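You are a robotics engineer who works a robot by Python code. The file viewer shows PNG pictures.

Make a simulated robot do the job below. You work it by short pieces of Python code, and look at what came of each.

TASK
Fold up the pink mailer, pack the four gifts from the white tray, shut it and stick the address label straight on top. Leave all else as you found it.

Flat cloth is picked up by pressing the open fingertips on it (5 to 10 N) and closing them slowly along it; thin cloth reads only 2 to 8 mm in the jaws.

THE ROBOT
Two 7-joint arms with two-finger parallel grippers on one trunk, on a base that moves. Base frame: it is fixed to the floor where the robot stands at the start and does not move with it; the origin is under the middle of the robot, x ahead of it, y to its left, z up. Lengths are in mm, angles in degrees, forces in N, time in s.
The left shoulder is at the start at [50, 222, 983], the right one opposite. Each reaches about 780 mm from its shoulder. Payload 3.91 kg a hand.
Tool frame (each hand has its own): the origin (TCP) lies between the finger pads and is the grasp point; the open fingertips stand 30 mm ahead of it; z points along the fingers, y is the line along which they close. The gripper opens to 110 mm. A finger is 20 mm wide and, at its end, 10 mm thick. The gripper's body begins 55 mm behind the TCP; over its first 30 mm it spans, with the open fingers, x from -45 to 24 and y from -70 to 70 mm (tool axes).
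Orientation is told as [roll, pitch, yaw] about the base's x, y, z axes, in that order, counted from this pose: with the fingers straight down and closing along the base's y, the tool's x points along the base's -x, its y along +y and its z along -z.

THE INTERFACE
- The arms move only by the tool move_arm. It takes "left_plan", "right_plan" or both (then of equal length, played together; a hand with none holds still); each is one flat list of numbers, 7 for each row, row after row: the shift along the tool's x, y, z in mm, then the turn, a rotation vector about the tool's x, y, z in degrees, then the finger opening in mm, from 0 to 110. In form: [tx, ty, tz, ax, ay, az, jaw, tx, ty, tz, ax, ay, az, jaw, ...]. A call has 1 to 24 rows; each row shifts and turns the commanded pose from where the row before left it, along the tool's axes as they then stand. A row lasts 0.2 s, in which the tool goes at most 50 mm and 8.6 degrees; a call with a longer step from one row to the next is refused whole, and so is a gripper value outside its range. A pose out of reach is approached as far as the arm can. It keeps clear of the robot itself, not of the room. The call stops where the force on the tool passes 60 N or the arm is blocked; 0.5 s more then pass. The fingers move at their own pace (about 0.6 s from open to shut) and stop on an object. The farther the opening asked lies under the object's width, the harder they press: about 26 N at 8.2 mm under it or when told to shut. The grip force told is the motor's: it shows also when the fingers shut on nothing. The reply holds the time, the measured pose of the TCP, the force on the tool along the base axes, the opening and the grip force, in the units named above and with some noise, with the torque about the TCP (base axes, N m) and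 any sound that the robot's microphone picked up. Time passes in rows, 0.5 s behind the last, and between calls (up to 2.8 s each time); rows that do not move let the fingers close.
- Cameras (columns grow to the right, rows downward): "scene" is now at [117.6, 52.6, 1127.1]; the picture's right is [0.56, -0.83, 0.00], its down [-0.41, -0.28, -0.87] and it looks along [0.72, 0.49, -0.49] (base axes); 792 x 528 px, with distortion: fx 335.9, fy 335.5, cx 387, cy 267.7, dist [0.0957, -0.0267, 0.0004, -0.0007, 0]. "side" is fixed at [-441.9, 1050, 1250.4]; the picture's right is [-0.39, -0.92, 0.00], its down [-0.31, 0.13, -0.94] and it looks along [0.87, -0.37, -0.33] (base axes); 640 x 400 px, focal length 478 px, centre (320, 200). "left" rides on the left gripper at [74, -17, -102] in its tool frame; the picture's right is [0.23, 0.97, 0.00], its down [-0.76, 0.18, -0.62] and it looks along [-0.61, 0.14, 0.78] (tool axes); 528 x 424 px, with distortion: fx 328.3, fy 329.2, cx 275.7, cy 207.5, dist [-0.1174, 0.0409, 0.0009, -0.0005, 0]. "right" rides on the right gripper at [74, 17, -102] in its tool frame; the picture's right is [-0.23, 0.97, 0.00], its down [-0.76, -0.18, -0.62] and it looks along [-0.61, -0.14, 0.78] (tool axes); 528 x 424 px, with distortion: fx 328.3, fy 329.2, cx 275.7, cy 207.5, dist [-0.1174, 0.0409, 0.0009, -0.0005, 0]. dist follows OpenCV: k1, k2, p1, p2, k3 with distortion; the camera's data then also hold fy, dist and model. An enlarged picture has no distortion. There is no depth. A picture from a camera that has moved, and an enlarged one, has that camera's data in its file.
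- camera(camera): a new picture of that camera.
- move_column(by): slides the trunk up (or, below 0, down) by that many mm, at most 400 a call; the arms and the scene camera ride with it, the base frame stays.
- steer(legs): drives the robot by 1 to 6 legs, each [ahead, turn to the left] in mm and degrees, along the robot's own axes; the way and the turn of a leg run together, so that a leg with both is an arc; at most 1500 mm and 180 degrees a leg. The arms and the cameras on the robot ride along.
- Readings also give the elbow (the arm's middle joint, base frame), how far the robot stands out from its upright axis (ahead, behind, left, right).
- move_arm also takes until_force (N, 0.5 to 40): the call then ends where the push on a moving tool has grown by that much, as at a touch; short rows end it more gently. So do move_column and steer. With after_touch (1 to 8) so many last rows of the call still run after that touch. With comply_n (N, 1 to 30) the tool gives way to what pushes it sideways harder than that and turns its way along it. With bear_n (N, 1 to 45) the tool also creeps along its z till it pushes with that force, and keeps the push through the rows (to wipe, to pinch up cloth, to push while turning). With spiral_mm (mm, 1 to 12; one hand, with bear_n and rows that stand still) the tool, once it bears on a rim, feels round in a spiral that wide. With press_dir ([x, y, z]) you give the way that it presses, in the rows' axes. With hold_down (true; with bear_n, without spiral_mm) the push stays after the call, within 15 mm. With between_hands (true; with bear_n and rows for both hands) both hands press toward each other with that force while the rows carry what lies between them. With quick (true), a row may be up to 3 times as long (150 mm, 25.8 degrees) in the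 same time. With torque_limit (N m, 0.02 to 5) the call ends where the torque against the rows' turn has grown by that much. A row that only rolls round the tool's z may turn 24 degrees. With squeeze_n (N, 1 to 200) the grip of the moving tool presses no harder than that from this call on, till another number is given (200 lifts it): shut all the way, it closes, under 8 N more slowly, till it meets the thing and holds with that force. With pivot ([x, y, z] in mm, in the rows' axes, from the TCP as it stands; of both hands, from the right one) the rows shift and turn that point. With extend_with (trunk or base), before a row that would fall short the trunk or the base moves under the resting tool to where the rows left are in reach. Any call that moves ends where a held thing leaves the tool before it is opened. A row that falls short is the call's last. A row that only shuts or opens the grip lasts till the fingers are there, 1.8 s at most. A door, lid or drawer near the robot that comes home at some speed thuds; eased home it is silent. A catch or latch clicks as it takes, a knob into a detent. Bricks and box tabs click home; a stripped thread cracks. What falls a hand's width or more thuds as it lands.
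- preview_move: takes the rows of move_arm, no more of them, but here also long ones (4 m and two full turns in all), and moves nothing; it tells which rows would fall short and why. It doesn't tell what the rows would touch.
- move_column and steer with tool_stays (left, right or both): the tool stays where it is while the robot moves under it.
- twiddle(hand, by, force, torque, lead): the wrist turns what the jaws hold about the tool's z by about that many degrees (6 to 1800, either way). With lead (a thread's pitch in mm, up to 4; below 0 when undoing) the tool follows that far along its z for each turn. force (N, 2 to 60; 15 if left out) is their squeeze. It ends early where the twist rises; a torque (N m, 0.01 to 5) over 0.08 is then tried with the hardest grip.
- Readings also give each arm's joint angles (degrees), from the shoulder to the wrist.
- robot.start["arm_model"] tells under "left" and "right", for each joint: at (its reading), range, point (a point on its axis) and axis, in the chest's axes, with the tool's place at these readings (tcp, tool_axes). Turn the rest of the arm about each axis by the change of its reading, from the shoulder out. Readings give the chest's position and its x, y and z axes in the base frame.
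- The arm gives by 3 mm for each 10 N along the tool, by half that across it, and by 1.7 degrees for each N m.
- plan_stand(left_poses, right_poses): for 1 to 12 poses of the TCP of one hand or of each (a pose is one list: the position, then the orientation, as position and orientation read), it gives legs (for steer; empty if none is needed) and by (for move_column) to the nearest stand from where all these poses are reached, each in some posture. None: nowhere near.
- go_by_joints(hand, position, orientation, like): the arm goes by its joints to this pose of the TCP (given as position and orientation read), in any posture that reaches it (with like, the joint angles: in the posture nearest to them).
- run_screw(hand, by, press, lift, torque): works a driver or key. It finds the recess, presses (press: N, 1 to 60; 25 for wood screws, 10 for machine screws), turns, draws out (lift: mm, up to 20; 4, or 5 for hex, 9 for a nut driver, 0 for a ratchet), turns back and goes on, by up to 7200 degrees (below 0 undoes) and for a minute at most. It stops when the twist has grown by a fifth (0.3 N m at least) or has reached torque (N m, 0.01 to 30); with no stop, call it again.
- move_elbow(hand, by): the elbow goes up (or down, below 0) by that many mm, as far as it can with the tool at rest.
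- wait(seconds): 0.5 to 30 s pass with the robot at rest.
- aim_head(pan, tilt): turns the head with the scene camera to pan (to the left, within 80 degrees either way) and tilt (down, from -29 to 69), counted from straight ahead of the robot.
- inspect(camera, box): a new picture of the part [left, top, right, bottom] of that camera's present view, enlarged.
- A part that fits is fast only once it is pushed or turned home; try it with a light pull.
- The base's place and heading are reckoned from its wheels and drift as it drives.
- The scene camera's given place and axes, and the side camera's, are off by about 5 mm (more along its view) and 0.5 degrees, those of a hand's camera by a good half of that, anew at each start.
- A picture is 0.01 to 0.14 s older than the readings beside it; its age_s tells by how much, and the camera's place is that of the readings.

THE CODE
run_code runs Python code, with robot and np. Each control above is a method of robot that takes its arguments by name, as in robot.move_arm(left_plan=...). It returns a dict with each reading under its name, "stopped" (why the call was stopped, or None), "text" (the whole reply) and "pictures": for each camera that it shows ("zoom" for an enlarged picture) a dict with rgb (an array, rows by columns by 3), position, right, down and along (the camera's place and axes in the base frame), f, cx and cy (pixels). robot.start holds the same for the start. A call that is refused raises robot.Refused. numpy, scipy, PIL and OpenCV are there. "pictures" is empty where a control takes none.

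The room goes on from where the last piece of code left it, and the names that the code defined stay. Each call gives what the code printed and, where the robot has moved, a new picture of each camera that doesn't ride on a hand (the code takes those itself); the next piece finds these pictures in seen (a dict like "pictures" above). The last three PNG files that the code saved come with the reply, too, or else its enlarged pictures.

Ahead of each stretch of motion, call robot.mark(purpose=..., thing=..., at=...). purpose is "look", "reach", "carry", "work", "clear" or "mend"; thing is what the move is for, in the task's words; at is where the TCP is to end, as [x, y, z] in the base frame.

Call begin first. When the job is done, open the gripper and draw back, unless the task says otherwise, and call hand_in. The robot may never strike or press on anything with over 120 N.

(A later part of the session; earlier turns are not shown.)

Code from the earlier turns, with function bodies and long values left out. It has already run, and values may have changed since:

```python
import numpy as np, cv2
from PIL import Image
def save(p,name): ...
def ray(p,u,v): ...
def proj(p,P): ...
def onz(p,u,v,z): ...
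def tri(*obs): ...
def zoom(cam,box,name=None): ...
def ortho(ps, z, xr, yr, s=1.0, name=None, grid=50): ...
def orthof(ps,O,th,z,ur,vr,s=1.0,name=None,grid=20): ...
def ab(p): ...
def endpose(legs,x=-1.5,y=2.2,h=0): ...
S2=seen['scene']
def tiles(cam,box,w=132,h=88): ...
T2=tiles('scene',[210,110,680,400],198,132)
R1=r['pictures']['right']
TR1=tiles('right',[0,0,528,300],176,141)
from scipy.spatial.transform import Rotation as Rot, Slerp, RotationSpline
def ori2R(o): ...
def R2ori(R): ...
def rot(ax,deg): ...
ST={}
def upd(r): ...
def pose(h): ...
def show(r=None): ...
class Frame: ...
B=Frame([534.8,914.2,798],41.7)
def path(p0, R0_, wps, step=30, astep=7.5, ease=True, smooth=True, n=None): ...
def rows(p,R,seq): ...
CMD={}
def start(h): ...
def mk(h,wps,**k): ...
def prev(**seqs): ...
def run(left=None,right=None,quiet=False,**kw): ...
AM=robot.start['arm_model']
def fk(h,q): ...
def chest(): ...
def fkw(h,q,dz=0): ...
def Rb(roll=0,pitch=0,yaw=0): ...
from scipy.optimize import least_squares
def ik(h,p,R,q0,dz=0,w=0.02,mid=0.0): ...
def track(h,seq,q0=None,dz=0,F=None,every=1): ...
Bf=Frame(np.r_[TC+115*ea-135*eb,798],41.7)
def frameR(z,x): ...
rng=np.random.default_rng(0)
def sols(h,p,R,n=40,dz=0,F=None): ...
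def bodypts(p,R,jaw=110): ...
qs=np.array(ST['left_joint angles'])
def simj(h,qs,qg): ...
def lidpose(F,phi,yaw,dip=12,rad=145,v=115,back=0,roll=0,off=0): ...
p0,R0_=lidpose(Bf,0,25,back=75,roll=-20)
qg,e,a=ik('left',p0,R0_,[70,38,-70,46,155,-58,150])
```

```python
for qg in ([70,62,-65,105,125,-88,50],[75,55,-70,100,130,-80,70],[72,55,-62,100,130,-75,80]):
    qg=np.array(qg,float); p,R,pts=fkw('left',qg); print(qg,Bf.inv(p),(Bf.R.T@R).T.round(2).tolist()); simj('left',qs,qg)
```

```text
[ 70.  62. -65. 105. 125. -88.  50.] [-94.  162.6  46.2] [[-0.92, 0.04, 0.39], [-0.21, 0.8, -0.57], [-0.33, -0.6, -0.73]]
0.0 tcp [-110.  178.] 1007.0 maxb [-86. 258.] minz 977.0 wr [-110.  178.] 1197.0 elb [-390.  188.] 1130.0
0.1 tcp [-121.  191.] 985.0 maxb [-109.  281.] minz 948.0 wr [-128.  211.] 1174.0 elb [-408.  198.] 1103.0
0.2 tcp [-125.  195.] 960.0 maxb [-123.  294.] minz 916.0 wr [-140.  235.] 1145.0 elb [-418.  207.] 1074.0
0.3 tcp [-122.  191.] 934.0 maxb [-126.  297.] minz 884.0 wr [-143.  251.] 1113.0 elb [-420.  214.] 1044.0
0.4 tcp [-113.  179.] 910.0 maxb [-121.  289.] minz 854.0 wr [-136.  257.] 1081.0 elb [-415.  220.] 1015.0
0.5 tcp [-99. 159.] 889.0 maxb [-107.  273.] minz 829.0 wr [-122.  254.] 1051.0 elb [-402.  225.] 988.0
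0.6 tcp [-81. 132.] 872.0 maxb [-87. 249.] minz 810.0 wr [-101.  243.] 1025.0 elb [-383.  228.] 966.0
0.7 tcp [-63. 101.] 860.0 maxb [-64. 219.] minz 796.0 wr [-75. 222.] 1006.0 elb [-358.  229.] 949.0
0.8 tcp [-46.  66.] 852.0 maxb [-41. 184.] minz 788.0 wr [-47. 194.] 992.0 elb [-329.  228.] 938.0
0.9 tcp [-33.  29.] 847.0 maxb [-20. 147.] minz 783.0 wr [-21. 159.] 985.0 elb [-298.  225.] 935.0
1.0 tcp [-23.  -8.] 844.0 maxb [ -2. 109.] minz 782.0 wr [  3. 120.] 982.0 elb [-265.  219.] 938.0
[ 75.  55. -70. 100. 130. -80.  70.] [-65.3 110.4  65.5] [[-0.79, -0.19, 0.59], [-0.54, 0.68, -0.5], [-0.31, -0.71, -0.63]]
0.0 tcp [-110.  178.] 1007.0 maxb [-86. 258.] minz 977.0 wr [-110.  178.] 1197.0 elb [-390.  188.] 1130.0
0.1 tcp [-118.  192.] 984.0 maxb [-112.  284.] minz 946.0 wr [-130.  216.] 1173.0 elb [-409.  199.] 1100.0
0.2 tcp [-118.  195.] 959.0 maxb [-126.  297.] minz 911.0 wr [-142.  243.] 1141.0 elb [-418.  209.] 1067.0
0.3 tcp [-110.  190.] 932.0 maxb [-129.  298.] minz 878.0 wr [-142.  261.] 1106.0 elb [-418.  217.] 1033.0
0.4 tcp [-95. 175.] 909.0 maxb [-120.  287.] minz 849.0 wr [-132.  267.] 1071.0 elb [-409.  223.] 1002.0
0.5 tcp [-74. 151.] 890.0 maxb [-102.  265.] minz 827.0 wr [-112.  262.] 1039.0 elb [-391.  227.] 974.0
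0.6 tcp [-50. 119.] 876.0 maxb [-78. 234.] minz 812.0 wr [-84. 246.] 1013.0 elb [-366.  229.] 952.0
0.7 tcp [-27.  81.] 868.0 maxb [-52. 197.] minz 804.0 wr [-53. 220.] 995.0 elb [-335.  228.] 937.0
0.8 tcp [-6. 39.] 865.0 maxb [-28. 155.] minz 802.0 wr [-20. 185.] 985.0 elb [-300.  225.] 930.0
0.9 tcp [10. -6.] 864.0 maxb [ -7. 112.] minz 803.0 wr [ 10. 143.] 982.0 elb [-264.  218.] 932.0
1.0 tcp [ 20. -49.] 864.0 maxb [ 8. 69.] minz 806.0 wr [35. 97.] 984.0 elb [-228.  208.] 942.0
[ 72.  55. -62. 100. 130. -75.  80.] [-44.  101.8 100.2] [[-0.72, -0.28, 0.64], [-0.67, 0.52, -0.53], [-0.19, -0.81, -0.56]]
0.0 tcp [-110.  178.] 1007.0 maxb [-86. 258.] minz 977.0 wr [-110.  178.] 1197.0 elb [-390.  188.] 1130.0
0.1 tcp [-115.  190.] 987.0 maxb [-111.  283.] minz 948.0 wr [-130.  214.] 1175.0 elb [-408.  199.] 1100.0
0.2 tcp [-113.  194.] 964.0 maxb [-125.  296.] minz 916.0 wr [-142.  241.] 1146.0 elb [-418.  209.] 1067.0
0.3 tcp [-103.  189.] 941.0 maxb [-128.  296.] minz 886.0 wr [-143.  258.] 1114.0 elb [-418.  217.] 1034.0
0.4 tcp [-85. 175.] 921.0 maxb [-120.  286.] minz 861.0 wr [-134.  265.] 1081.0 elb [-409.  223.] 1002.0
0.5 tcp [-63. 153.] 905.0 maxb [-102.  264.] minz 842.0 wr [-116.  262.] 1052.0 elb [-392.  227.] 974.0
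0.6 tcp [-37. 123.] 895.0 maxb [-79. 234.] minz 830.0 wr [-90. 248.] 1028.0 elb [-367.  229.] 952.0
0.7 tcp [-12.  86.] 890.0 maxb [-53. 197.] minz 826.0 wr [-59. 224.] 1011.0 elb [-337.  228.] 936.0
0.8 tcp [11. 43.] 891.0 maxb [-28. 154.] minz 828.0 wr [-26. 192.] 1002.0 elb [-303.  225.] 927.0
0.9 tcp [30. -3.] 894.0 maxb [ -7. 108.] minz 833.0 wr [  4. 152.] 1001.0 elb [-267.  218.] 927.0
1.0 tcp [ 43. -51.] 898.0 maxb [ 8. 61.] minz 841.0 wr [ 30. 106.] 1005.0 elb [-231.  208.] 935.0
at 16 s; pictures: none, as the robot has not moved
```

```python
Rh=Rb(0,-30,0)
pH=B([-10-6.3,-50,3+31+14])
robot.mark(purpose="reach",thing="pink mailer",at=list(pH-[0,0,14]))
s=mk('right',[(pH+[0,0,45]-15*Rh[:,2],Rh,60),(pH,Rh,60)],step=42)
r=run(right=s)
R2=robot.camera(camera='right')['pictures']['right']; save(R2,'a.png')
```

```text
stopped: None
  > right joints allow a turn about the tool's z of: [300.0, -40.0]
left B [-274.1  505.8  208.5] oriB [ 0.1  0.  -1.3] F [-0.3  0.1  0.2] M [-0.02, 0.03, 0.02] jaw 109.9 0.0 q [-0.6, 118.1, 21.0, 102.8, 122.5, -101.2, 21.6]
right B [-19.2 -52.   52.1] oriB [  0.3 -29.8  -0.2] F [ 0.1 -0.5 -1.2] M [0.02, 0.0, -0.01] jaw 60.6 0.1 q [106.9, 31.0, -110.0, 83.0, -98.3, 61.9, -125.0]
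t 18.8 chest [-6.8, 591.6, 984.0]
at 19 s; pictures: scene, side, a.png
```

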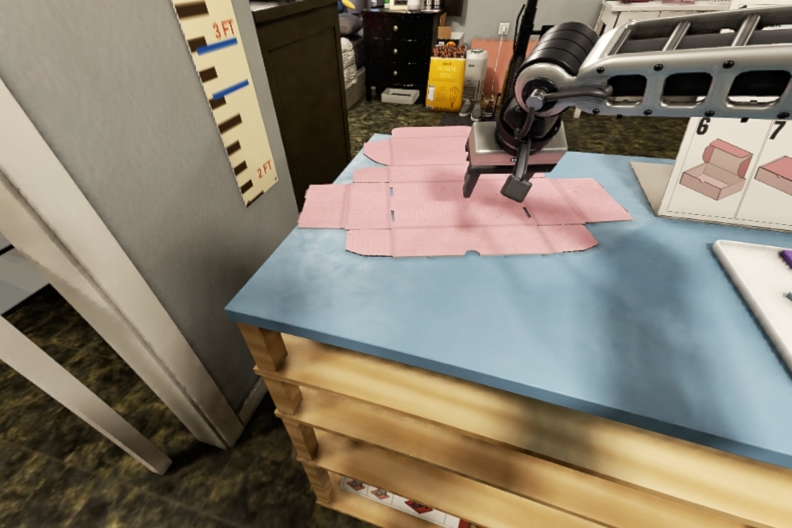

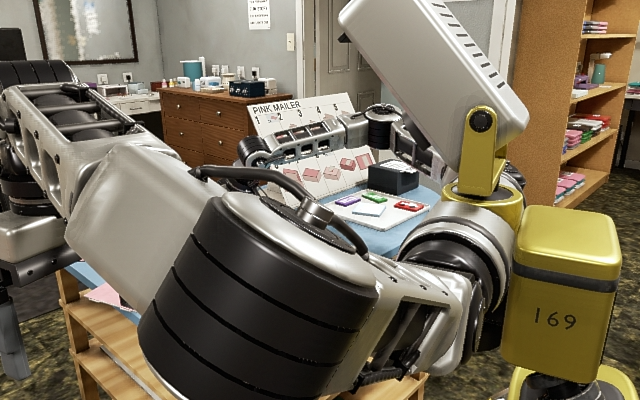

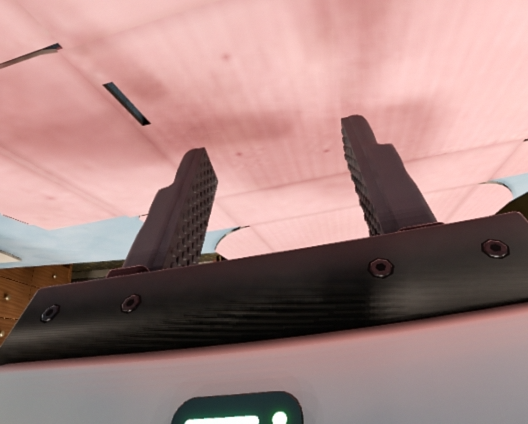

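```python
CMD.clear()
_run=run
def run(left=None,right=None,keep=False,**kw):
    r=_run(left,right,**kw)
    if not keep: CMD.clear()
    return r
p,R=pose('right')
pT=B([-16.3,-50,34])
s=[(p+(pT+[0,0,8]-p),Rh,60)]+[(pT+[0,0,8-3*i],Rh,60) for i in range(1,7)]
r=run(right=s,until_force=4)
print(r['text'])
```

```text
stopped: stopped in row 5 (right hand): the force on the tool changed by as much as was asked; the commanded pose now lies on the row's line, as far along as the tool got
  > right joints allow a turn about the tool's z of: [300.0, -40.0]
  > stopped in row 5 (right hand): the force on the tool changed by as much as was asked; the commanded pose now lies on the row's line, as far along as the tool got
left B [-274.1  505.8  208.4] oriB [ 0.1  0.  -1.3] F [-0.4 -0.4 -0.2] M [-0.01, 0.02, -0.01] jaw 109.9 0.0 q [-0.6, 118.1, 21.0, 102.7, 122.5, -101.2, 21.6]
right B [-16.3 -48.6  36.5] oriB [ -0.3 -30.1  -0. ] F [0.2 0.2 1.4] M [0.01, 0.01, -0.03] jaw 60.6 0.1 q [105.2, 30.2, -110.7, 82.5, -100.4, 60.4, -123.7]
t 20.5 chest [-6.8, 591.6, 984.0]
time: 20.5
left_position: [-6.3, 1109.5, 1006.4]
left_orientation: [0.1, 0.0, 40.4]
left_ft_force: [0.0, -0.6, -0.2]
left_moment: [-0.01, 0.02, -0.01]
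left_gripper_width: 109.9
left_gripper_force: 0.0
left_joint angles: [-0.6, 118.1, 21.0, 102.7, 122.5, -101.2, 21.6]
left_elbow: [-268.3, 1004.1, 1129.9]
right_position: [555.0, 867.1, 834.5]
right_orientation: [-0.3, -30.1, 41.7]
right_ft_force: [0.0, 0.3, 1.4]
right_moment: [0.01, 0.01, -0.03]
right_gripper_width: 60.6
right_gripper_force: 0.1
right_joint angles: [105.2, 30.2, -110.7, 82.5, -100.4, 60.4, -123.7]
right_elbow: [459.5, 520.1, 1046.9]
right joints allow a turn about the tool's z of: [300.0, -40.0]
trunk travel left (down, up): [-226.0, 257.0]
robot x, y, heading: [-7.6, 588.9, 40.5]
stands out: [632.0, 293.0, 552.0, 428.0]
chest position: [-6.8, 591.6, 984.0]
chest axes: [[0.7616, 0.6481, 0.0001], [-0.6481, 0.7616, 0.0], [-0.0001, -0.0001, 1.0]]
head pan, tilt: [0.0, 41.9]
stopped in row 5 (right hand): the force on the tool changed by as much as was asked; the commanded pose now lies on the row's line, as far along as the tool got
at 20 s; pictures: scene, side
```

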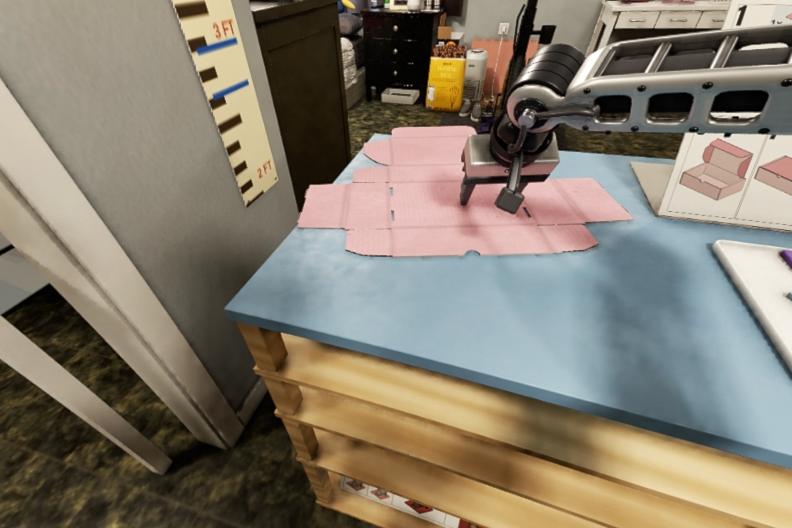

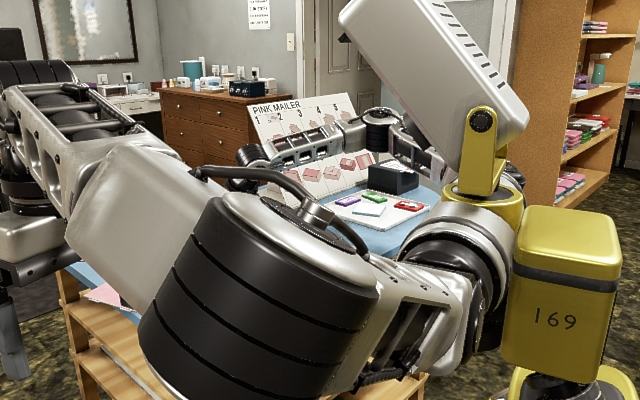

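```python
R3=robot.camera(camera='right')['pictures']['right']; TR3=tiles('right',[0,0,528,300],176,141)
S3=seen['scene']; ZS3=zoom('scene',[420,140,552,228],'a.png'); P3=pose('right')
B=Frame([534.8,914.2,800.5],41.7); Bf=Frame([328.6,917.1,800.5],41.7)
p,R=pose('right'); d=Bf.o-B.o
robot.mark(purpose="carry",thing="pink mailer",at=list(p+d))
s=[(p,R,60)]*3+mk('right',[(p+d,R,60)],step=17)
dn=R.T@np.array([0,0,-1.])
r=run(right=s,bear_n=7,press_dir=[round(float(x),3) for x in dn],hold_down=True)
```

```text
stopped: None
  > right joints allow a turn about the tool's z of: [280.0, -90.0]
left B [-274.4  505.6  206.1] oriB [ 0.1  0.  -1.3] F [-1.2 -0.1  0.1] M [0.0, -0.01, 0.01] jaw 109.9 0.0 q [-0.6, 118.1, 21.0, 102.8, 122.5, -101.2, 21.6]
right B [-165.5   88.6   32.2] oriB [ -0.1 -31.   -0.5] F [ 2.4 -1.1  7.4] M [0.1, -0.07, -0.1] jaw 60.1 0.0 q [109.3, 18.2, -107.5, 110.2, -108.2, 74.3, -84.6]
t 24.3 chest [-6.8, 591.3, 984.0]
at 24 s; pictures: scene, side, a.png
```

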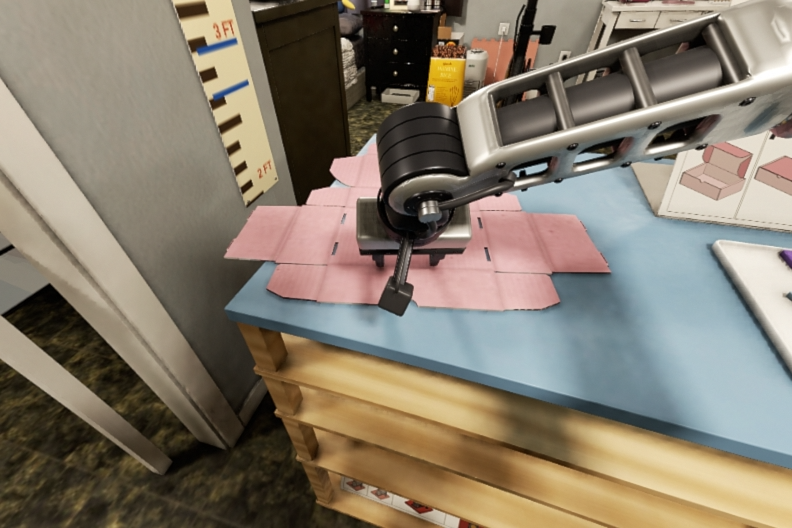

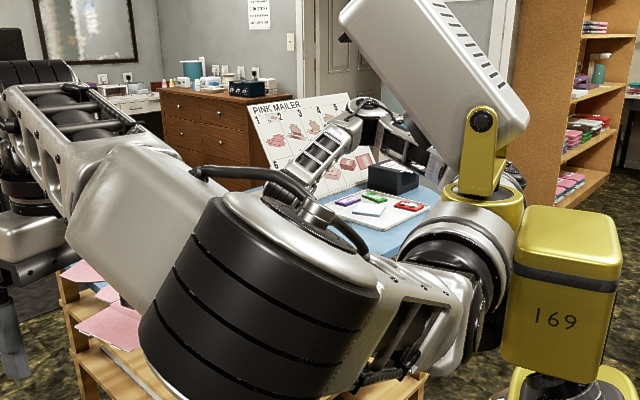

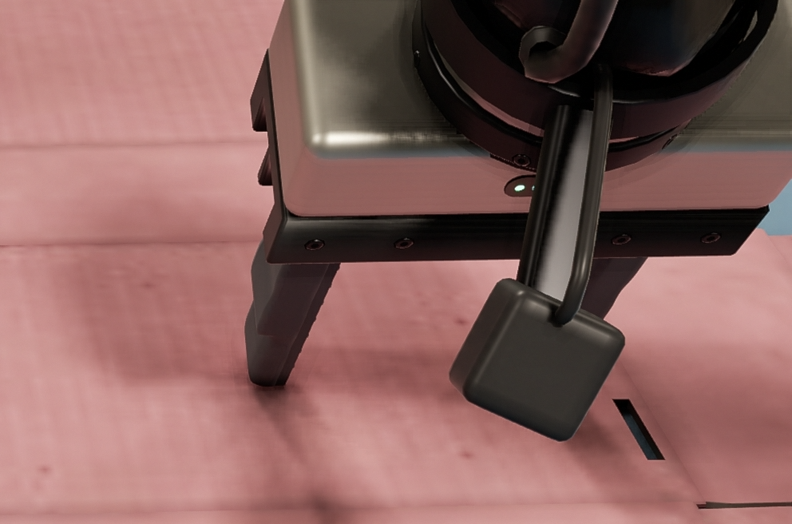

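```python
S4=seen['scene']; T4=tiles('scene',[210,120,640,350],198,132)
def corr(p,x):
    q=dict(p); A=np.stack([p['right'],p['down'],p['along']],1).astype(float)
    U,_,Vt=np.linalg.svd(A); A=U@Vt
    q['position']=np.array(p['position'])+A@np.array(x[:3]); A=A@Rot.from_rotvec(np.radians(x[3:6])).as_matrix()
    q['right'],q['down'],q['along']=A.T; return q
def pinkness(im):
    im=im.astype(np.float32); return np.clip(((im[...,0]-im[...,1])/(im[...,0]+im[...,1]+20)-0.0)/0.13,0,1)
def sample(ps,P,feat):
    out=np.full(len(P),np.nan,np.float32)
    from scipy.ndimage import map_coordinates
    for p,f in zip(ps,feat):
        uv=proj(p,P); m=(uv[:,0]>2)&(uv[:,0]<f.shape[1]-3)&(uv[:,1]>2)&(uv[:,1]<f.shape[0]-3)
        out[m]=map_coordinates(f,[uv[m,1],uv[m,0]],order=1)
    return out
o1=orthof([R1]+TR1,B.o,B.th,803.5,(-160,130),(-280,280),2,'a.png',20)
o2=orthof([R3]+TR3,B.o,B.th,803.5,(-160,130),(-280,280),2,'b.png',20)
o3=orthof([S2]+T2,B.o,B.th,803.5,(-160,130),(-280,280),2,'c.png',20)
```

```text
at 24 s; pictures: a.png, b.png, c.png
```

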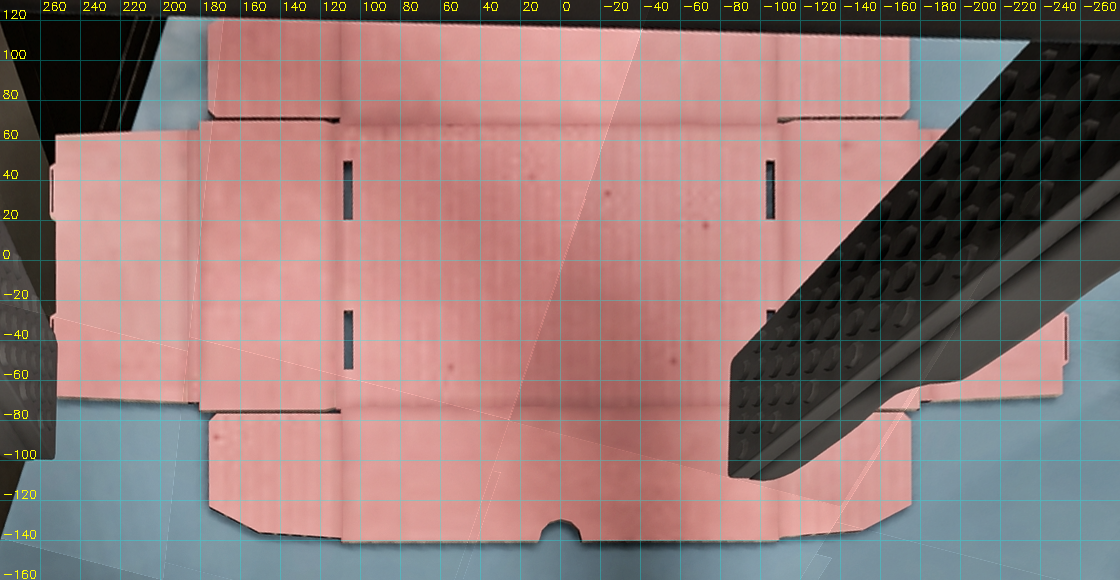

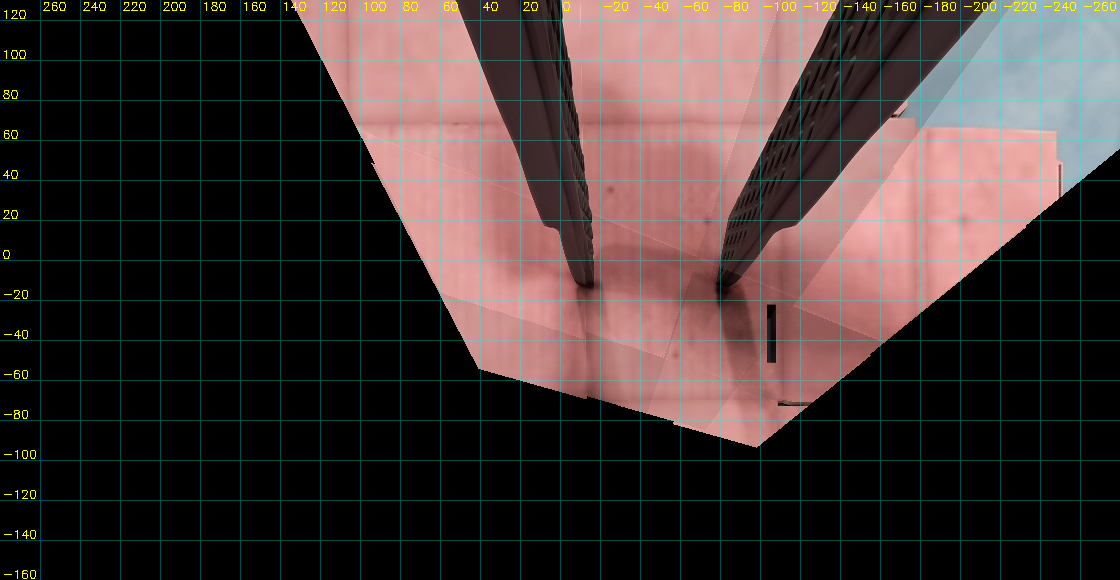

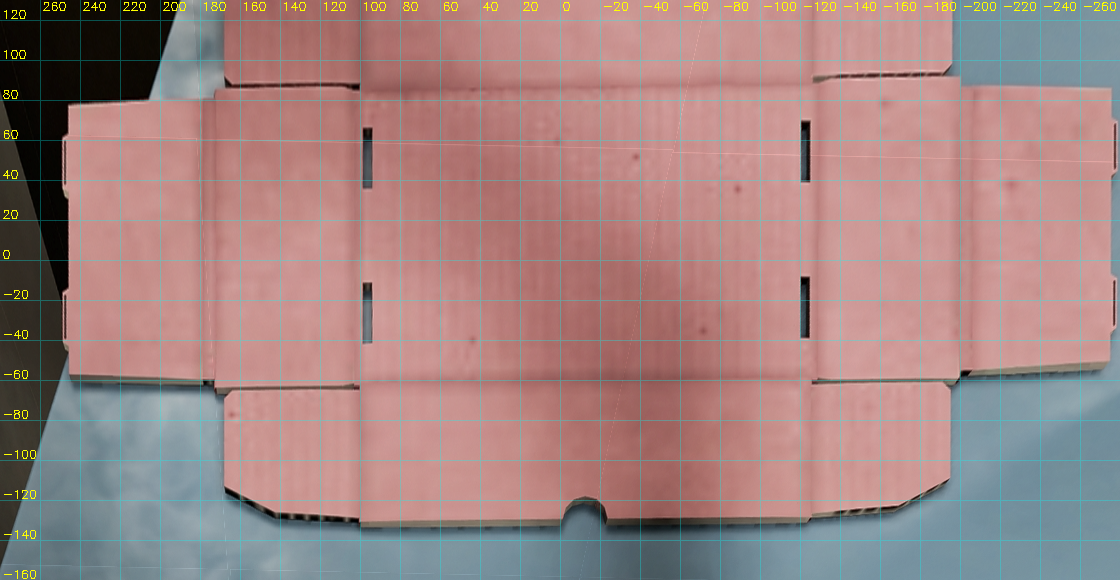

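```python
picks=[((367.5,158),(37.3,105.7)),((367.5,313),(-37.3,105.7)),((805.5,151),(37.3,-105.7)),((805.5,307),(-37.3,-105.7)),((69,105),(65.5,251.5)),((69,374),(-65.5,251.5)),((1111,88),(65.5,-251.5)),((1110,361),(-65.5,-251.5)),((360,521),(-138.3,109.3)),((810,517),(-138.3,-109.3)),((225,487),(-121,175.5)),((950,479),(-121,-175.5))]
obs=proj(S2,[B([130-r_/2,280-c/2,3]) for (c,r_),_ in picks]); mod=np.array([B([m[0]-0.5,m[1],3]) for _,m in picks])
def f(x): return np.r_[(proj(corr(S2,x),mod)-obs).ravel()/0.3,x[:3]/6,x[3:]/0.7]
s_=least_squares(f,np.zeros(6)); XS=s_.x; print(XS.round(2).tolist(),np.abs(f(XS)[:-6]*0.3).max())
def cs(p): return corr(p,XS)
print('fingertip',proj(cs(ZS3),P3[0]+P3[1]@np.array([10,35.3,30])))
orthof([cs(p) for p in [S4]+T4],Bf.o,Bf.th,803.5,(-180,360),(-340,300),1.8,'a.png',20);
```

```text
[-5.5, 2.98, 5.06, -0.28, -0.42, 0.35] 0.39979265559531996
fingertip [[274.  379.6]]
at 24 s; pictures: a.png
```

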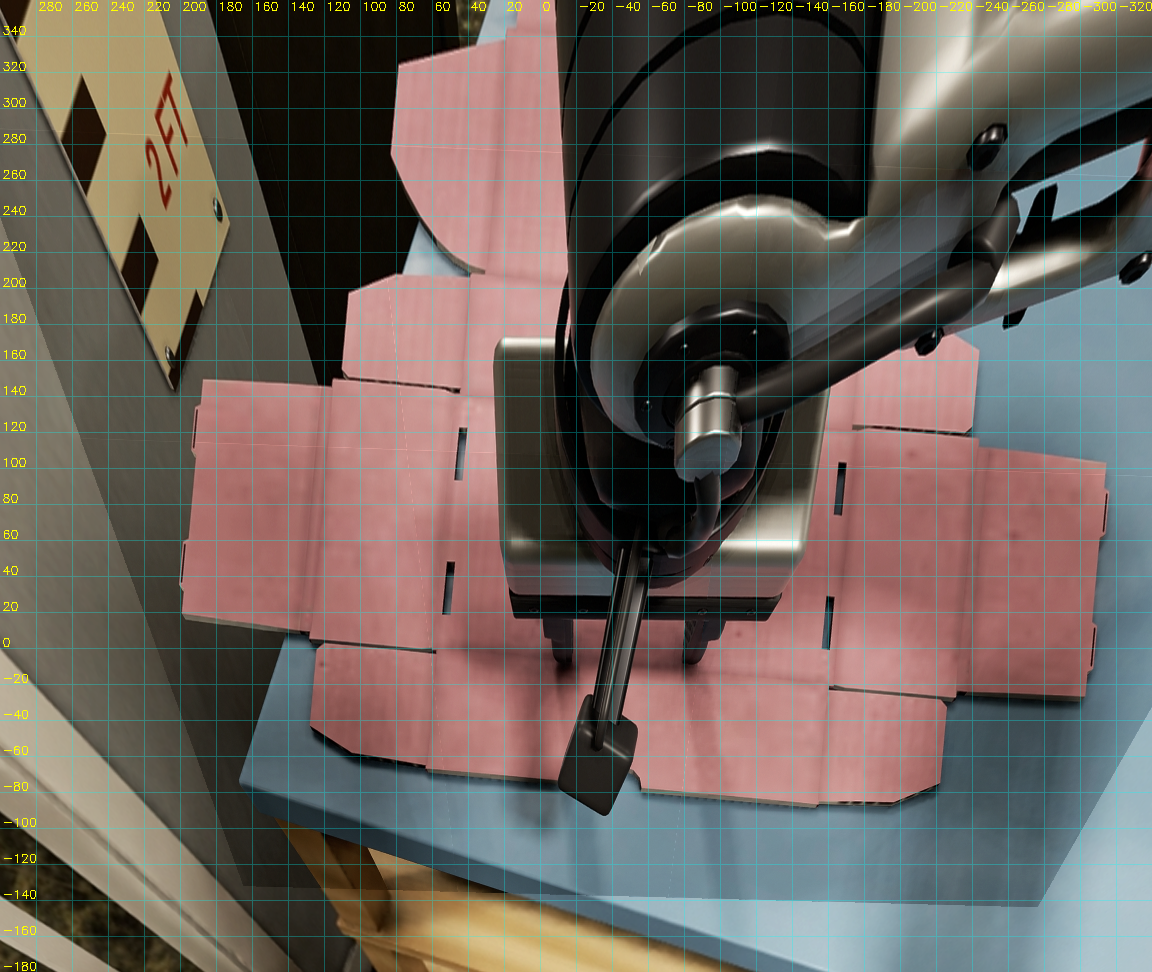

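```python
B=Frame(Bf([61,-57,0]),36.5)
p,R=pose('right'); print(B.inv(p))
Rh=Rb(0,-30,0); pT=B([10-6.3,-62,33.5])
robot.mark(purpose="mend",thing="pink mailer",at=list(pT))
s=mk('right',[(p+(pT-p)*0.15+[0,0,12],R,60),(p+(pT-p)*0.85+[0,0,12],Rh,60),(pT+[0,0,1.5],Rh,60)],step=25)
r=run(right=s)
p,R=pose('right')
R1_=rot('z',7)@R; p1=Bf(B.inv(p))
robot.mark(purpose="carry",thing="pink mailer",at=list(p1))
s=[(p,R,60)]*4+mk('right',[(p1,R1_,60)],step=9)
dn=R.T@np.array([0,0,-1.])
r=run(right=s,bear_n=13,press_dir=[round(float(x),3) for x in dn],hold_down=True)
def top(F,name='a.png',box=(210,120,640,370),ur=(-180,360),vr=(-300,300),s=1.8,w=3,grid=20):
    T=tiles('scene',box,198,132); return orthof([cs(p) for p in T],F.o,F.th,F.o[2]+w,ur,vr,s,name,grid)
top(Bf);
```

```text
[-74.7  -0.5  32.2]
stopped: None
  > right joints allow a turn about the tool's z of: [310.0, -70.0]
left B [-220.8  404.2  206.4] oriB [ 0.1 -0.1  3.9] F [ 0.5  0.8 -0.6] M [0.0, 0.0, 0.0] jaw 109.9 0.0 q [-0.6, 118.1, 21.0, 102.8, 122.5, -101.2, 21.6]
right B [  1.5 -60.2  34. ] oriB [ -0.  -29.7   0.6] F [-2.9  2.4  8.3] M [-0.01, 0.03, -0.07] jaw 60.7 0.0 q [107.4, 25.9, -109.0, 99.4, -106.2, 70.0, -98.6]
t 25.8 chest [-7.5, 591.1, 983.7]
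stopped: None
  > right joints allow a turn about the tool's z of: [300.0, -80.0]
left B [-220.6  403.8  206.3] oriB [0.1 0.  3.9] F [-0.  -0.4 -0.1] M [-0.02, -0.01, 0.02] jaw 109.9 0.0 q [-0.6, 118.1, 21.0, 102.8, 122.5, -101.2, 21.6]
right B [-57.2 -10.2  33.1] oriB [ -0.1 -30.3   7. ] F [ 4.1 -3.7 11.8] M [0.02, -0.23, -0.08] jaw 60.7 0.1 q [108.0, 21.1, -107.0, 108.1, -108.3, 72.2, -91.3]
t 29.1 chest [-7.2, 590.9, 983.5]
at 29 s; pictures: scene, side, a.png
```

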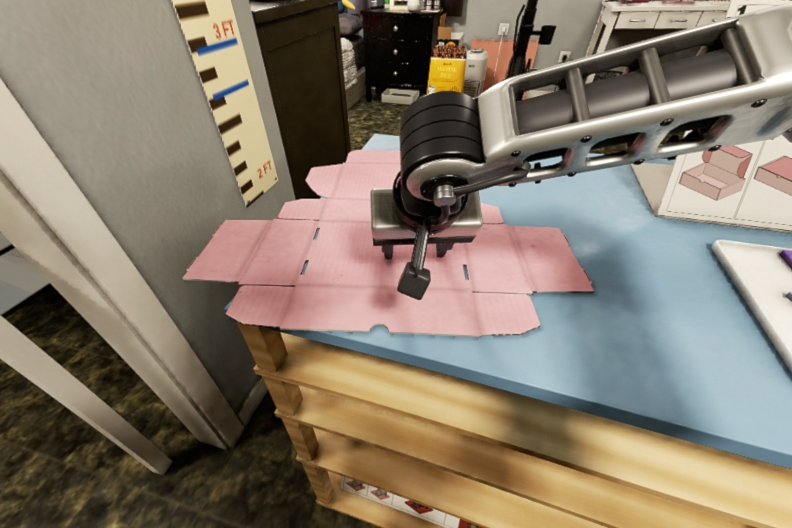

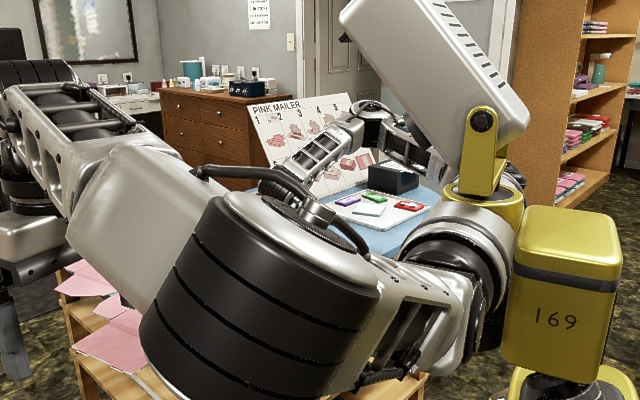

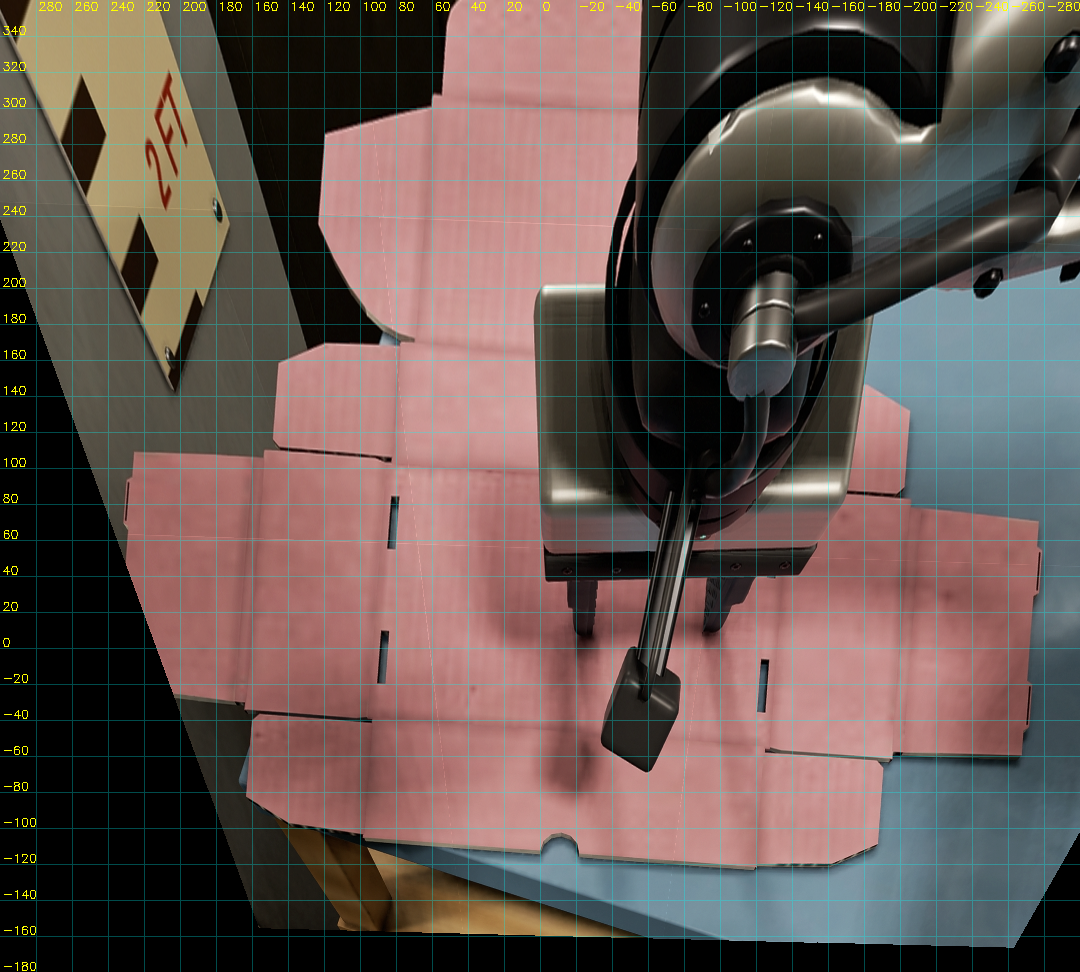

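```python
p,R=pose('right'); p1=p+Bf.R@np.array([-40,47,0.])
robot.mark(purpose="carry",thing="pink mailer",at=list(p1))
s=mk('right',[(p1,rot('z',-3)@R,60)],step=12)
dn=R.T@np.array([0,0,-1.])
r=run(right=s,bear_n=12,press_dir=[round(float(x),3) for x in dn],hold_down=True)
top(Bf,box=(140,120,620,380));
```

```text
stopped: None
  > right joints allow a turn about the tool's z of: [270.0, -90.0]
left B [-220.5  403.6  206.4] oriB [0.1 0.  3.9] F [ 1.1 -0.1 -0.1] M [0.03, 0.05, -0.03] jaw 109.9 0.0 q [-0.6, 118.1, 21.0, 102.8, 122.5, -101.2, 21.6]
right B [-101.4   31.8   32.7] oriB [ -0.  -30.    4.3] F [ 3.  -3.5 12.8] M [0.07, -0.17, -0.15] jaw 60.5 0.1 q [108.2, 12.1, -104.6, 109.2, -106.7, 77.9, -80.0]
t 31.0 chest [-7.1, 590.8, 983.5]
at 31 s; pictures: scene, side, a.png
```

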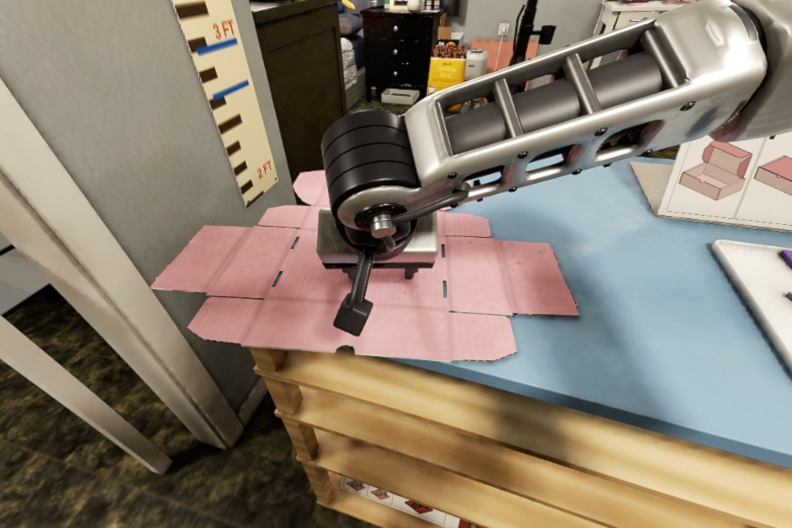

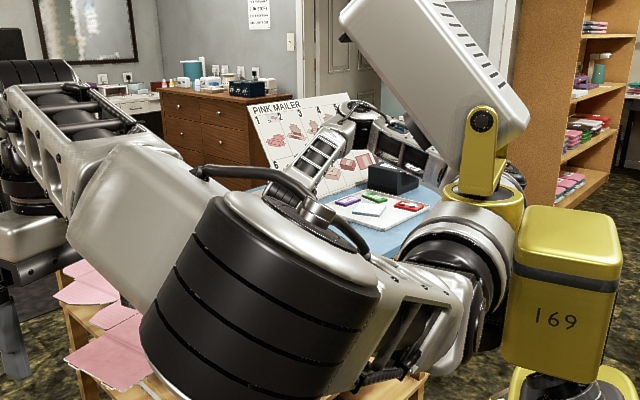

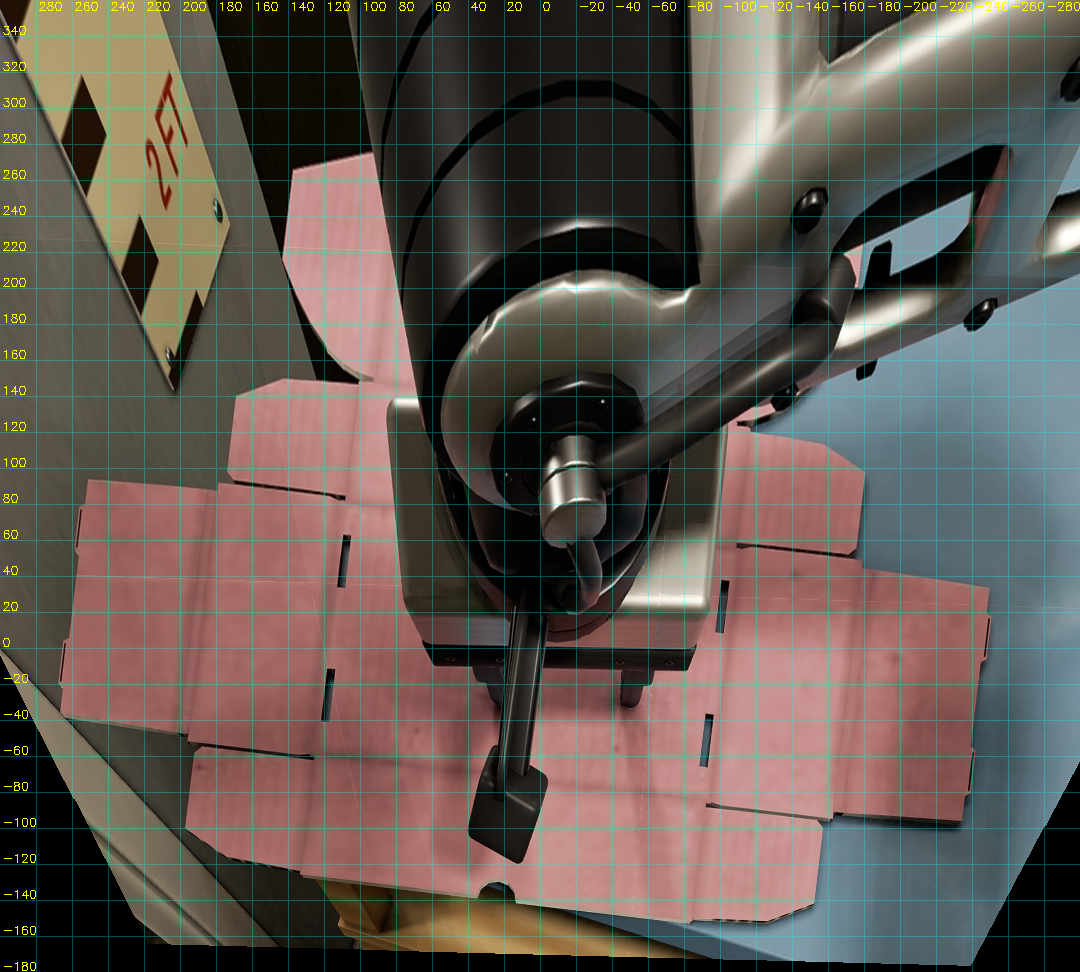

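```python
B=Frame(Bf([-1.4,8.2,0]),34.9)
TCn=Bf([-75,167,0]); e1=Bf([172,86,0])-TCn; e2=Bf([-160,-100,0])-TCn
print(TCn,np.degrees(np.arctan2(e1[1],e1[0])),np.degrees(np.arctan2(e2[1],e2[0]))+90)
TC=TCn[:2].copy(); TH=23.8; ea=np.array([np.cos(np.radians(TH)),np.sin(np.radians(TH))]); eb=np.array([-ea[1],ea[0]])
print('box ab',ab(B.o),'right hand',B.inv(pose('right')[0]))
def Tm(R=np.eye(3),t=(0,0,0)):
    T=np.eye(4);T[:3,:3]=R;T[:3,3]=t;return T
def hinge(ax,pt,deg):
    R=rot(ax,deg); pt=np.array(pt,float); return Tm(R,pt-R@pt)
HW=1.5
def boxmodel(front=0,back=0,lid=0,tuck=0,eFL=0,eFR=0,eBL=0,eBR=0,oL=0,oR=0,iL=0,iR=0,fL=0,fR=0):
    P={}; I=np.eye(4)
    P['base']=(I,[(-70.5,-112),(70.5,-112),(70.5,112),(-70.5,112)])
    Tf=hinge('y',(-70.5,0,HW),front); P['front']=(Tf,[(-70.5,-109.3),(-138.3,-109.3),(-138.3,109.3),(-70.5,109.3)])
    Tb=hinge('y',(70.5,0,HW),-back); P['back']=(Tb,[(70.5,-109.3),(137.5,-109.3),(137.5,109.3),(70.5,109.3)])
    Tl=Tb@hinge('y',(137.5,0,HW),-lid); P['lid']=(Tl,[(137.5,-100.5),(272.5,-100.5),(272.5,100.5),(137.5,100.5)])
    Tt=Tl@hinge('y',(272.5,0,HW),-tuck); P['tuck']=(Tt,[(272.5,-96),(315,-96),(328,-88),(333.5,-74),(333.5,74),(328,88),(315,96),(272.5,96)])
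    for s,n,ef,eb_,o,i,f in((1,'L',eFL,eBL,oL,iL,fL),(-1,'R',eFR,eBR,oR,iR,fR)):
        ear=[(73.5,109.3),(73.5,172),(77,175.5),(120.5,175.5),(133,151),(135.5,109.3)]
        P['eF'+n]=(Tf@hinge('x',(0,s*109.3,HW),s*ef),[(-a,s*b) for a,b in ear])
        P['eB'+n]=(Tb@hinge('x',(0,s*109.3,HW),s*eb_),[(a,s*b) for a,b in ear])
        To=hinge('x',(0,s*112,HW),s*o); P['o'+n]=(To,[(-72,s*112),(72,s*112),(72,s*179.5),(-72,s*179.5)])
        Ts=To@hinge('x',(0,s*179.5,HW),s*i/2); Ti=Ts@hinge('x',(0,s*186,HW),s*i/2)
        P['i'+n]=(Ti,[(-67.5,s*186),(67.5,s*186),(65.5,s*251.5),(50,s*251.5),(49,s*254.5),(25,s*254.5),(24,s*251.5),(-24,s*251.5),(-25,s*254.5),(-49,s*254.5),(-50,s*251.5),(-65.5,s*251.5)])
        P['f'+n]=(Tl@hinge('x',(0,s*100.5,HW),s*f),[(a,s*b) for a,b in[(139,100.5),(143,114),(152,128),(172,145),(198,159),(246,159),(266,100.5)]])
    return P
def polypts(poly,h=5):
    poly=np.array(poly,float); out=[]
    for a,b in zip(poly,np.roll(poly,-1,0)):
        n=int(np.linalg.norm(b-a)/2.5)+1; out+=list(a+(b-a)*np.linspace(0,1,n,endpoint=False)[:,None])
    c=poly.astype(np.float32)
    for x in np.arange(poly[:,0].min(),poly[:,0].max(),h):
        for y in np.arange(poly[:,1].min(),poly[:,1].max(),h):
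            if cv2.pointPolygonTest(c,(float(x),float(y)),False)>0: out.append((x,y))
    return np.array(out)
PP={k:polypts(v[1]) for k,v in boxmodel().items()}
def cloud(F,**ang):
    return {k:F(np.c_[PP[k],np.full(len(PP[k]),HW)]@T[:3,:3].T+T[:3,3]) for k,(T,_) in boxmodel(**ang).items()}
def gboxes(h,jaw):
    s=-1 if h=='left' else 1; j=jaw/2
    return {'f+':[(-10,j,-5),(10,j+10,30)],'f-':[(-10,-j-10,-5),(10,-j,30)],'F+':[(-10,j,-55),(10,j+17,-5)],'F-':[(-10,-j-17,-55),(10,-j,-5)],'body':[(-45,-70,-85),(24,70,-55)],'body2':[(-45,-63,-112),(30,63,-85)],'neck':[(-42,-42,-150),(42,42,-112)],'wrist':[(-52,-52,-235),(52,52,-150)],'cam':[(55,s*18-22,-138),(105,s*18+22,-90)]}
def sdbox(P,lo,hi):
    lo,hi=np.array(lo),np.array(hi); d=np.abs(P-(lo+hi)/2)-(hi-lo)/2
    return np.linalg.norm(np.maximum(d,0),axis=1)+np.minimum(d.max(1),0)
def gcloud(h,p,R,jaw):
    out={}
    for k,(lo,hi) in gboxes(h,jaw).items():
        g=np.stack(np.meshgrid(*[np.linspace(lo[i],hi[i],max(2,int((hi[i]-lo[i])/10)+1)) for i in range(3)]),-1).reshape(-1,3); out[k]=p+g@R.T
    return out
def clear(h,p,R,jaw,cl=None,other=None,thr=8):
    res=[]; G=gboxes(h,jaw); obs=dict(cl or {})
    if other: obs.update({'o_'+k:v for k,v in gcloud(*other).items()})
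    for k,P in obs.items():
        L=(P-p)@R
        d,g=min((sdbox(L,*b).min()-(0 if k.startswith('o_') else 1.5),g) for g,b in G.items())
        if d<thr: res.append('%s/%s %.0f'%(k,g,d))
    for g,P in gcloud(h,p,R,jaw).items():
        Q=np.c_[(P[:,:2]-TC)@ea,(P[:,:2]-TC)@eb,P[:,2]]
        d=sdbox(Q,(0,-950,775),(555,0,800.5)).min()
        if d<thr: res.append('table/%s %.0f'%(g,d))
        d=sdbox(Q,(55,305,0),(900,450,2000)).min()
        if d<25: res.append('WALL/%s %.0f'%(g,d))
    return res
def overlay(p,F,name=None,only=None,w=3,**ang):
    im=np.asarray(p['rgb']).astype(np.uint8).copy()
    for k,(T,poly) in boxmodel(**ang).items():
        if only and k not in only: continue
        poly=np.array(poly,float); Q=np.concatenate([a+(b-a)*np.linspace(0,1,6,endpoint=False)[:,None] for a,b in zip(poly,np.roll(poly,-1,0))])
        W=F(np.c_[Q,np.full(len(Q),w)]@T[:3,:3].T+T[:3,3])
        if ((W-p['position'])@p['along']).min()<5: continue
        uv=proj(p,W); cv2.polylines(im,[np.round(uv*8).astype(np.int32)],True,(0,255,0),1,cv2.LINE_AA,3)
    if name: Image.fromarray(im).save(name)
    return im
z=cs(zoom('scene',[140,140,590,400])); overlay(z,B,'a.png')
oth=('right',*pose('right'),60); cl=cloud(B)
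for yaw,dip,v,back in[(38,18,116,85),(32,14,116,55),(28,10,116,25),(25,8,116,0)]:
    p,R=lidpose(B,0,yaw,dip,rad=148,v=v,back=back,roll=12)
    q,e,a=ik('left',p,R,[70,30,-70,40,152,-58,150]); pts=fkw('left',q)[2]
    print(yaw,clear('left',p,R,40,cl,oth),q.round(0),round(e),B.inv(pts[3]),B.inv(pts[5]),'tip',B.inv(p+30*R[:,2]),ab(pts[5]))
```

```text
[161.5 991.9 800.5] 23.54386055552272 24.04101880386696
box ab [ 118.8 -128.5] right hand [-32.6 -28.3  32.7]
38 ['WALL/wrist 21'] [ 72.  43. -77.  59. 148. -43. 166.] 0 [-228.1  351.   117.8] [ 57.5 322.1  86.5] tip [186.3 157.2  18.5] [113.2 198.6]
32 ['fL/f- 4', 'WALL/wrist 21'] [ 71.  31. -72.  39. 152. -56. 160.] 0 [-192.6  303.1  104. ] [ 92.5 317.6  60.8] tip [205.6 136.6   7.5] [148.5 201. ]
28 ['fL/F- 8'] [ 74.  14. -69.   8. 154. -72. 152.] 2 [-153.5  223.7  110.1] [115.5 301.4  39.8] tip [220.8 111.7   0.6] [174.1 189.5]
25 ['fL/body 6', 'table/f- 3'] [ 74.  12. -68.   8. 155. -71. 153.] 11 [-151.3  212.   106.9] [119.7 279.2  33.1] tip [231.1  89.1  -2.7] [182.5 168.5]
at 31 s; pictures: a.png
```

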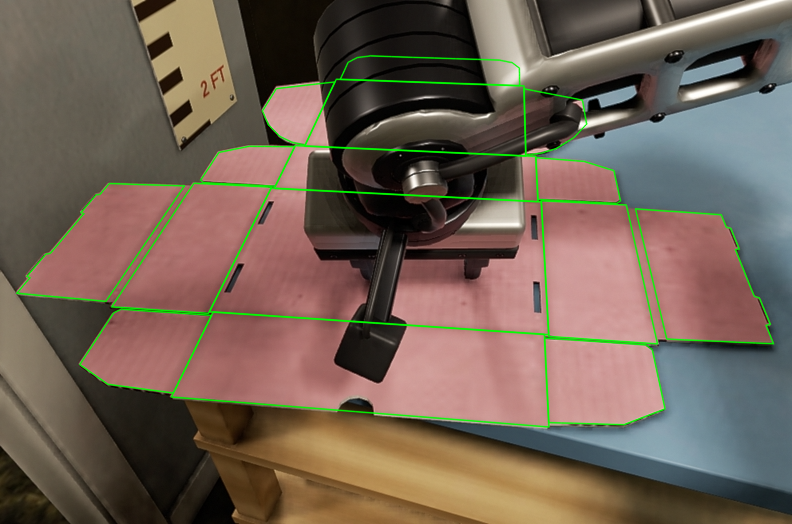

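```python
sh=fkw('left',ST['left_joint angles'])[2][1]; print(B.inv(sh))
for rad,v in[(145,117),(152,117),(158,114)]:
  for yaw in(30,35,40):
    p,R=lidpose(B,0,yaw,8,rad=rad,v=v,roll=10,off=4)
    wr=p-190*R[:,2]
    print(rad,v,yaw,'reach %.0f'%np.linalg.norm(wr-sh),clear('left',p,R,36,cl,None,thr=14),'tip',B.inv(p+30*R[:,2]),'wr',B.inv(wr))
```

```text
[-431.2  142.4  183.1]
145 117 30 reach 589 ['lid/f- 13', 'eBL/body2 9', 'fL/F- 4', 'table/f- 4'] tip [230.4  91.3   1.3] wr [121.4 279.9  31.9]
145 117 35 reach 574 ['lid/f+ 13', 'eBL/body2 1', 'iL/wrist -1', 'fL/F- 3', 'table/f- 6'] tip [232.5  92.7   1.3] wr [107.6 271.1  31.9]
145 117 40 reach 560 ['lid/f+ 13', 'eBL/body2 -7', 'iL/wrist -17', 'fL/F- 3', 'table/f- 7'] tip [234.6  94.2   1.3] wr [ 94.6 261.1  31.9]
152 117 30 reach 596 ['lid/f- 13', 'fL/F- 4', 'table/f- 5'] tip [237.4  91.3   1.3] wr [128.4 279.9  31.9]
152 117 35 reach 581 ['lid/f+ 13', 'eBL/body2 7', 'iL/wrist 5', 'fL/body 3', 'table/f- 7'] tip [239.5  92.7   1.3] wr [114.6 271.1  31.9]
152 117 40 reach 566 ['lid/f+ 13', 'eBL/body2 -2', 'iL/wrist -12', 'fL/body 1', 'table/f- 9'] tip [241.6  94.2   1.3] wr [101.6 261.1  31.9]
158 114 30 reach 601 ['lid/f- 13', 'fL/body -1', 'table/f- 4'] tip [243.4  88.3   1.3] wr [134.4 276.9  31.9]
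158 114 35 reach 586 ['lid/f- 13', 'eBL/body2 10', 'iL/wrist 8', 'fL/body -3', 'table/f- 5'] tip [245.5  89.7   1.3] wr [120.6 268.1  31.9]
158 114 40 reach 571 ['lid/f+ 13', 'eBL/body2 1', 'iL/wrist -9', 'fL/body -5', 'table/f- 7'] tip [247.6  91.2   1.3] wr [107.6 258.1  31.9]
at 31 s; pictures: none, as the robot has not moved
```

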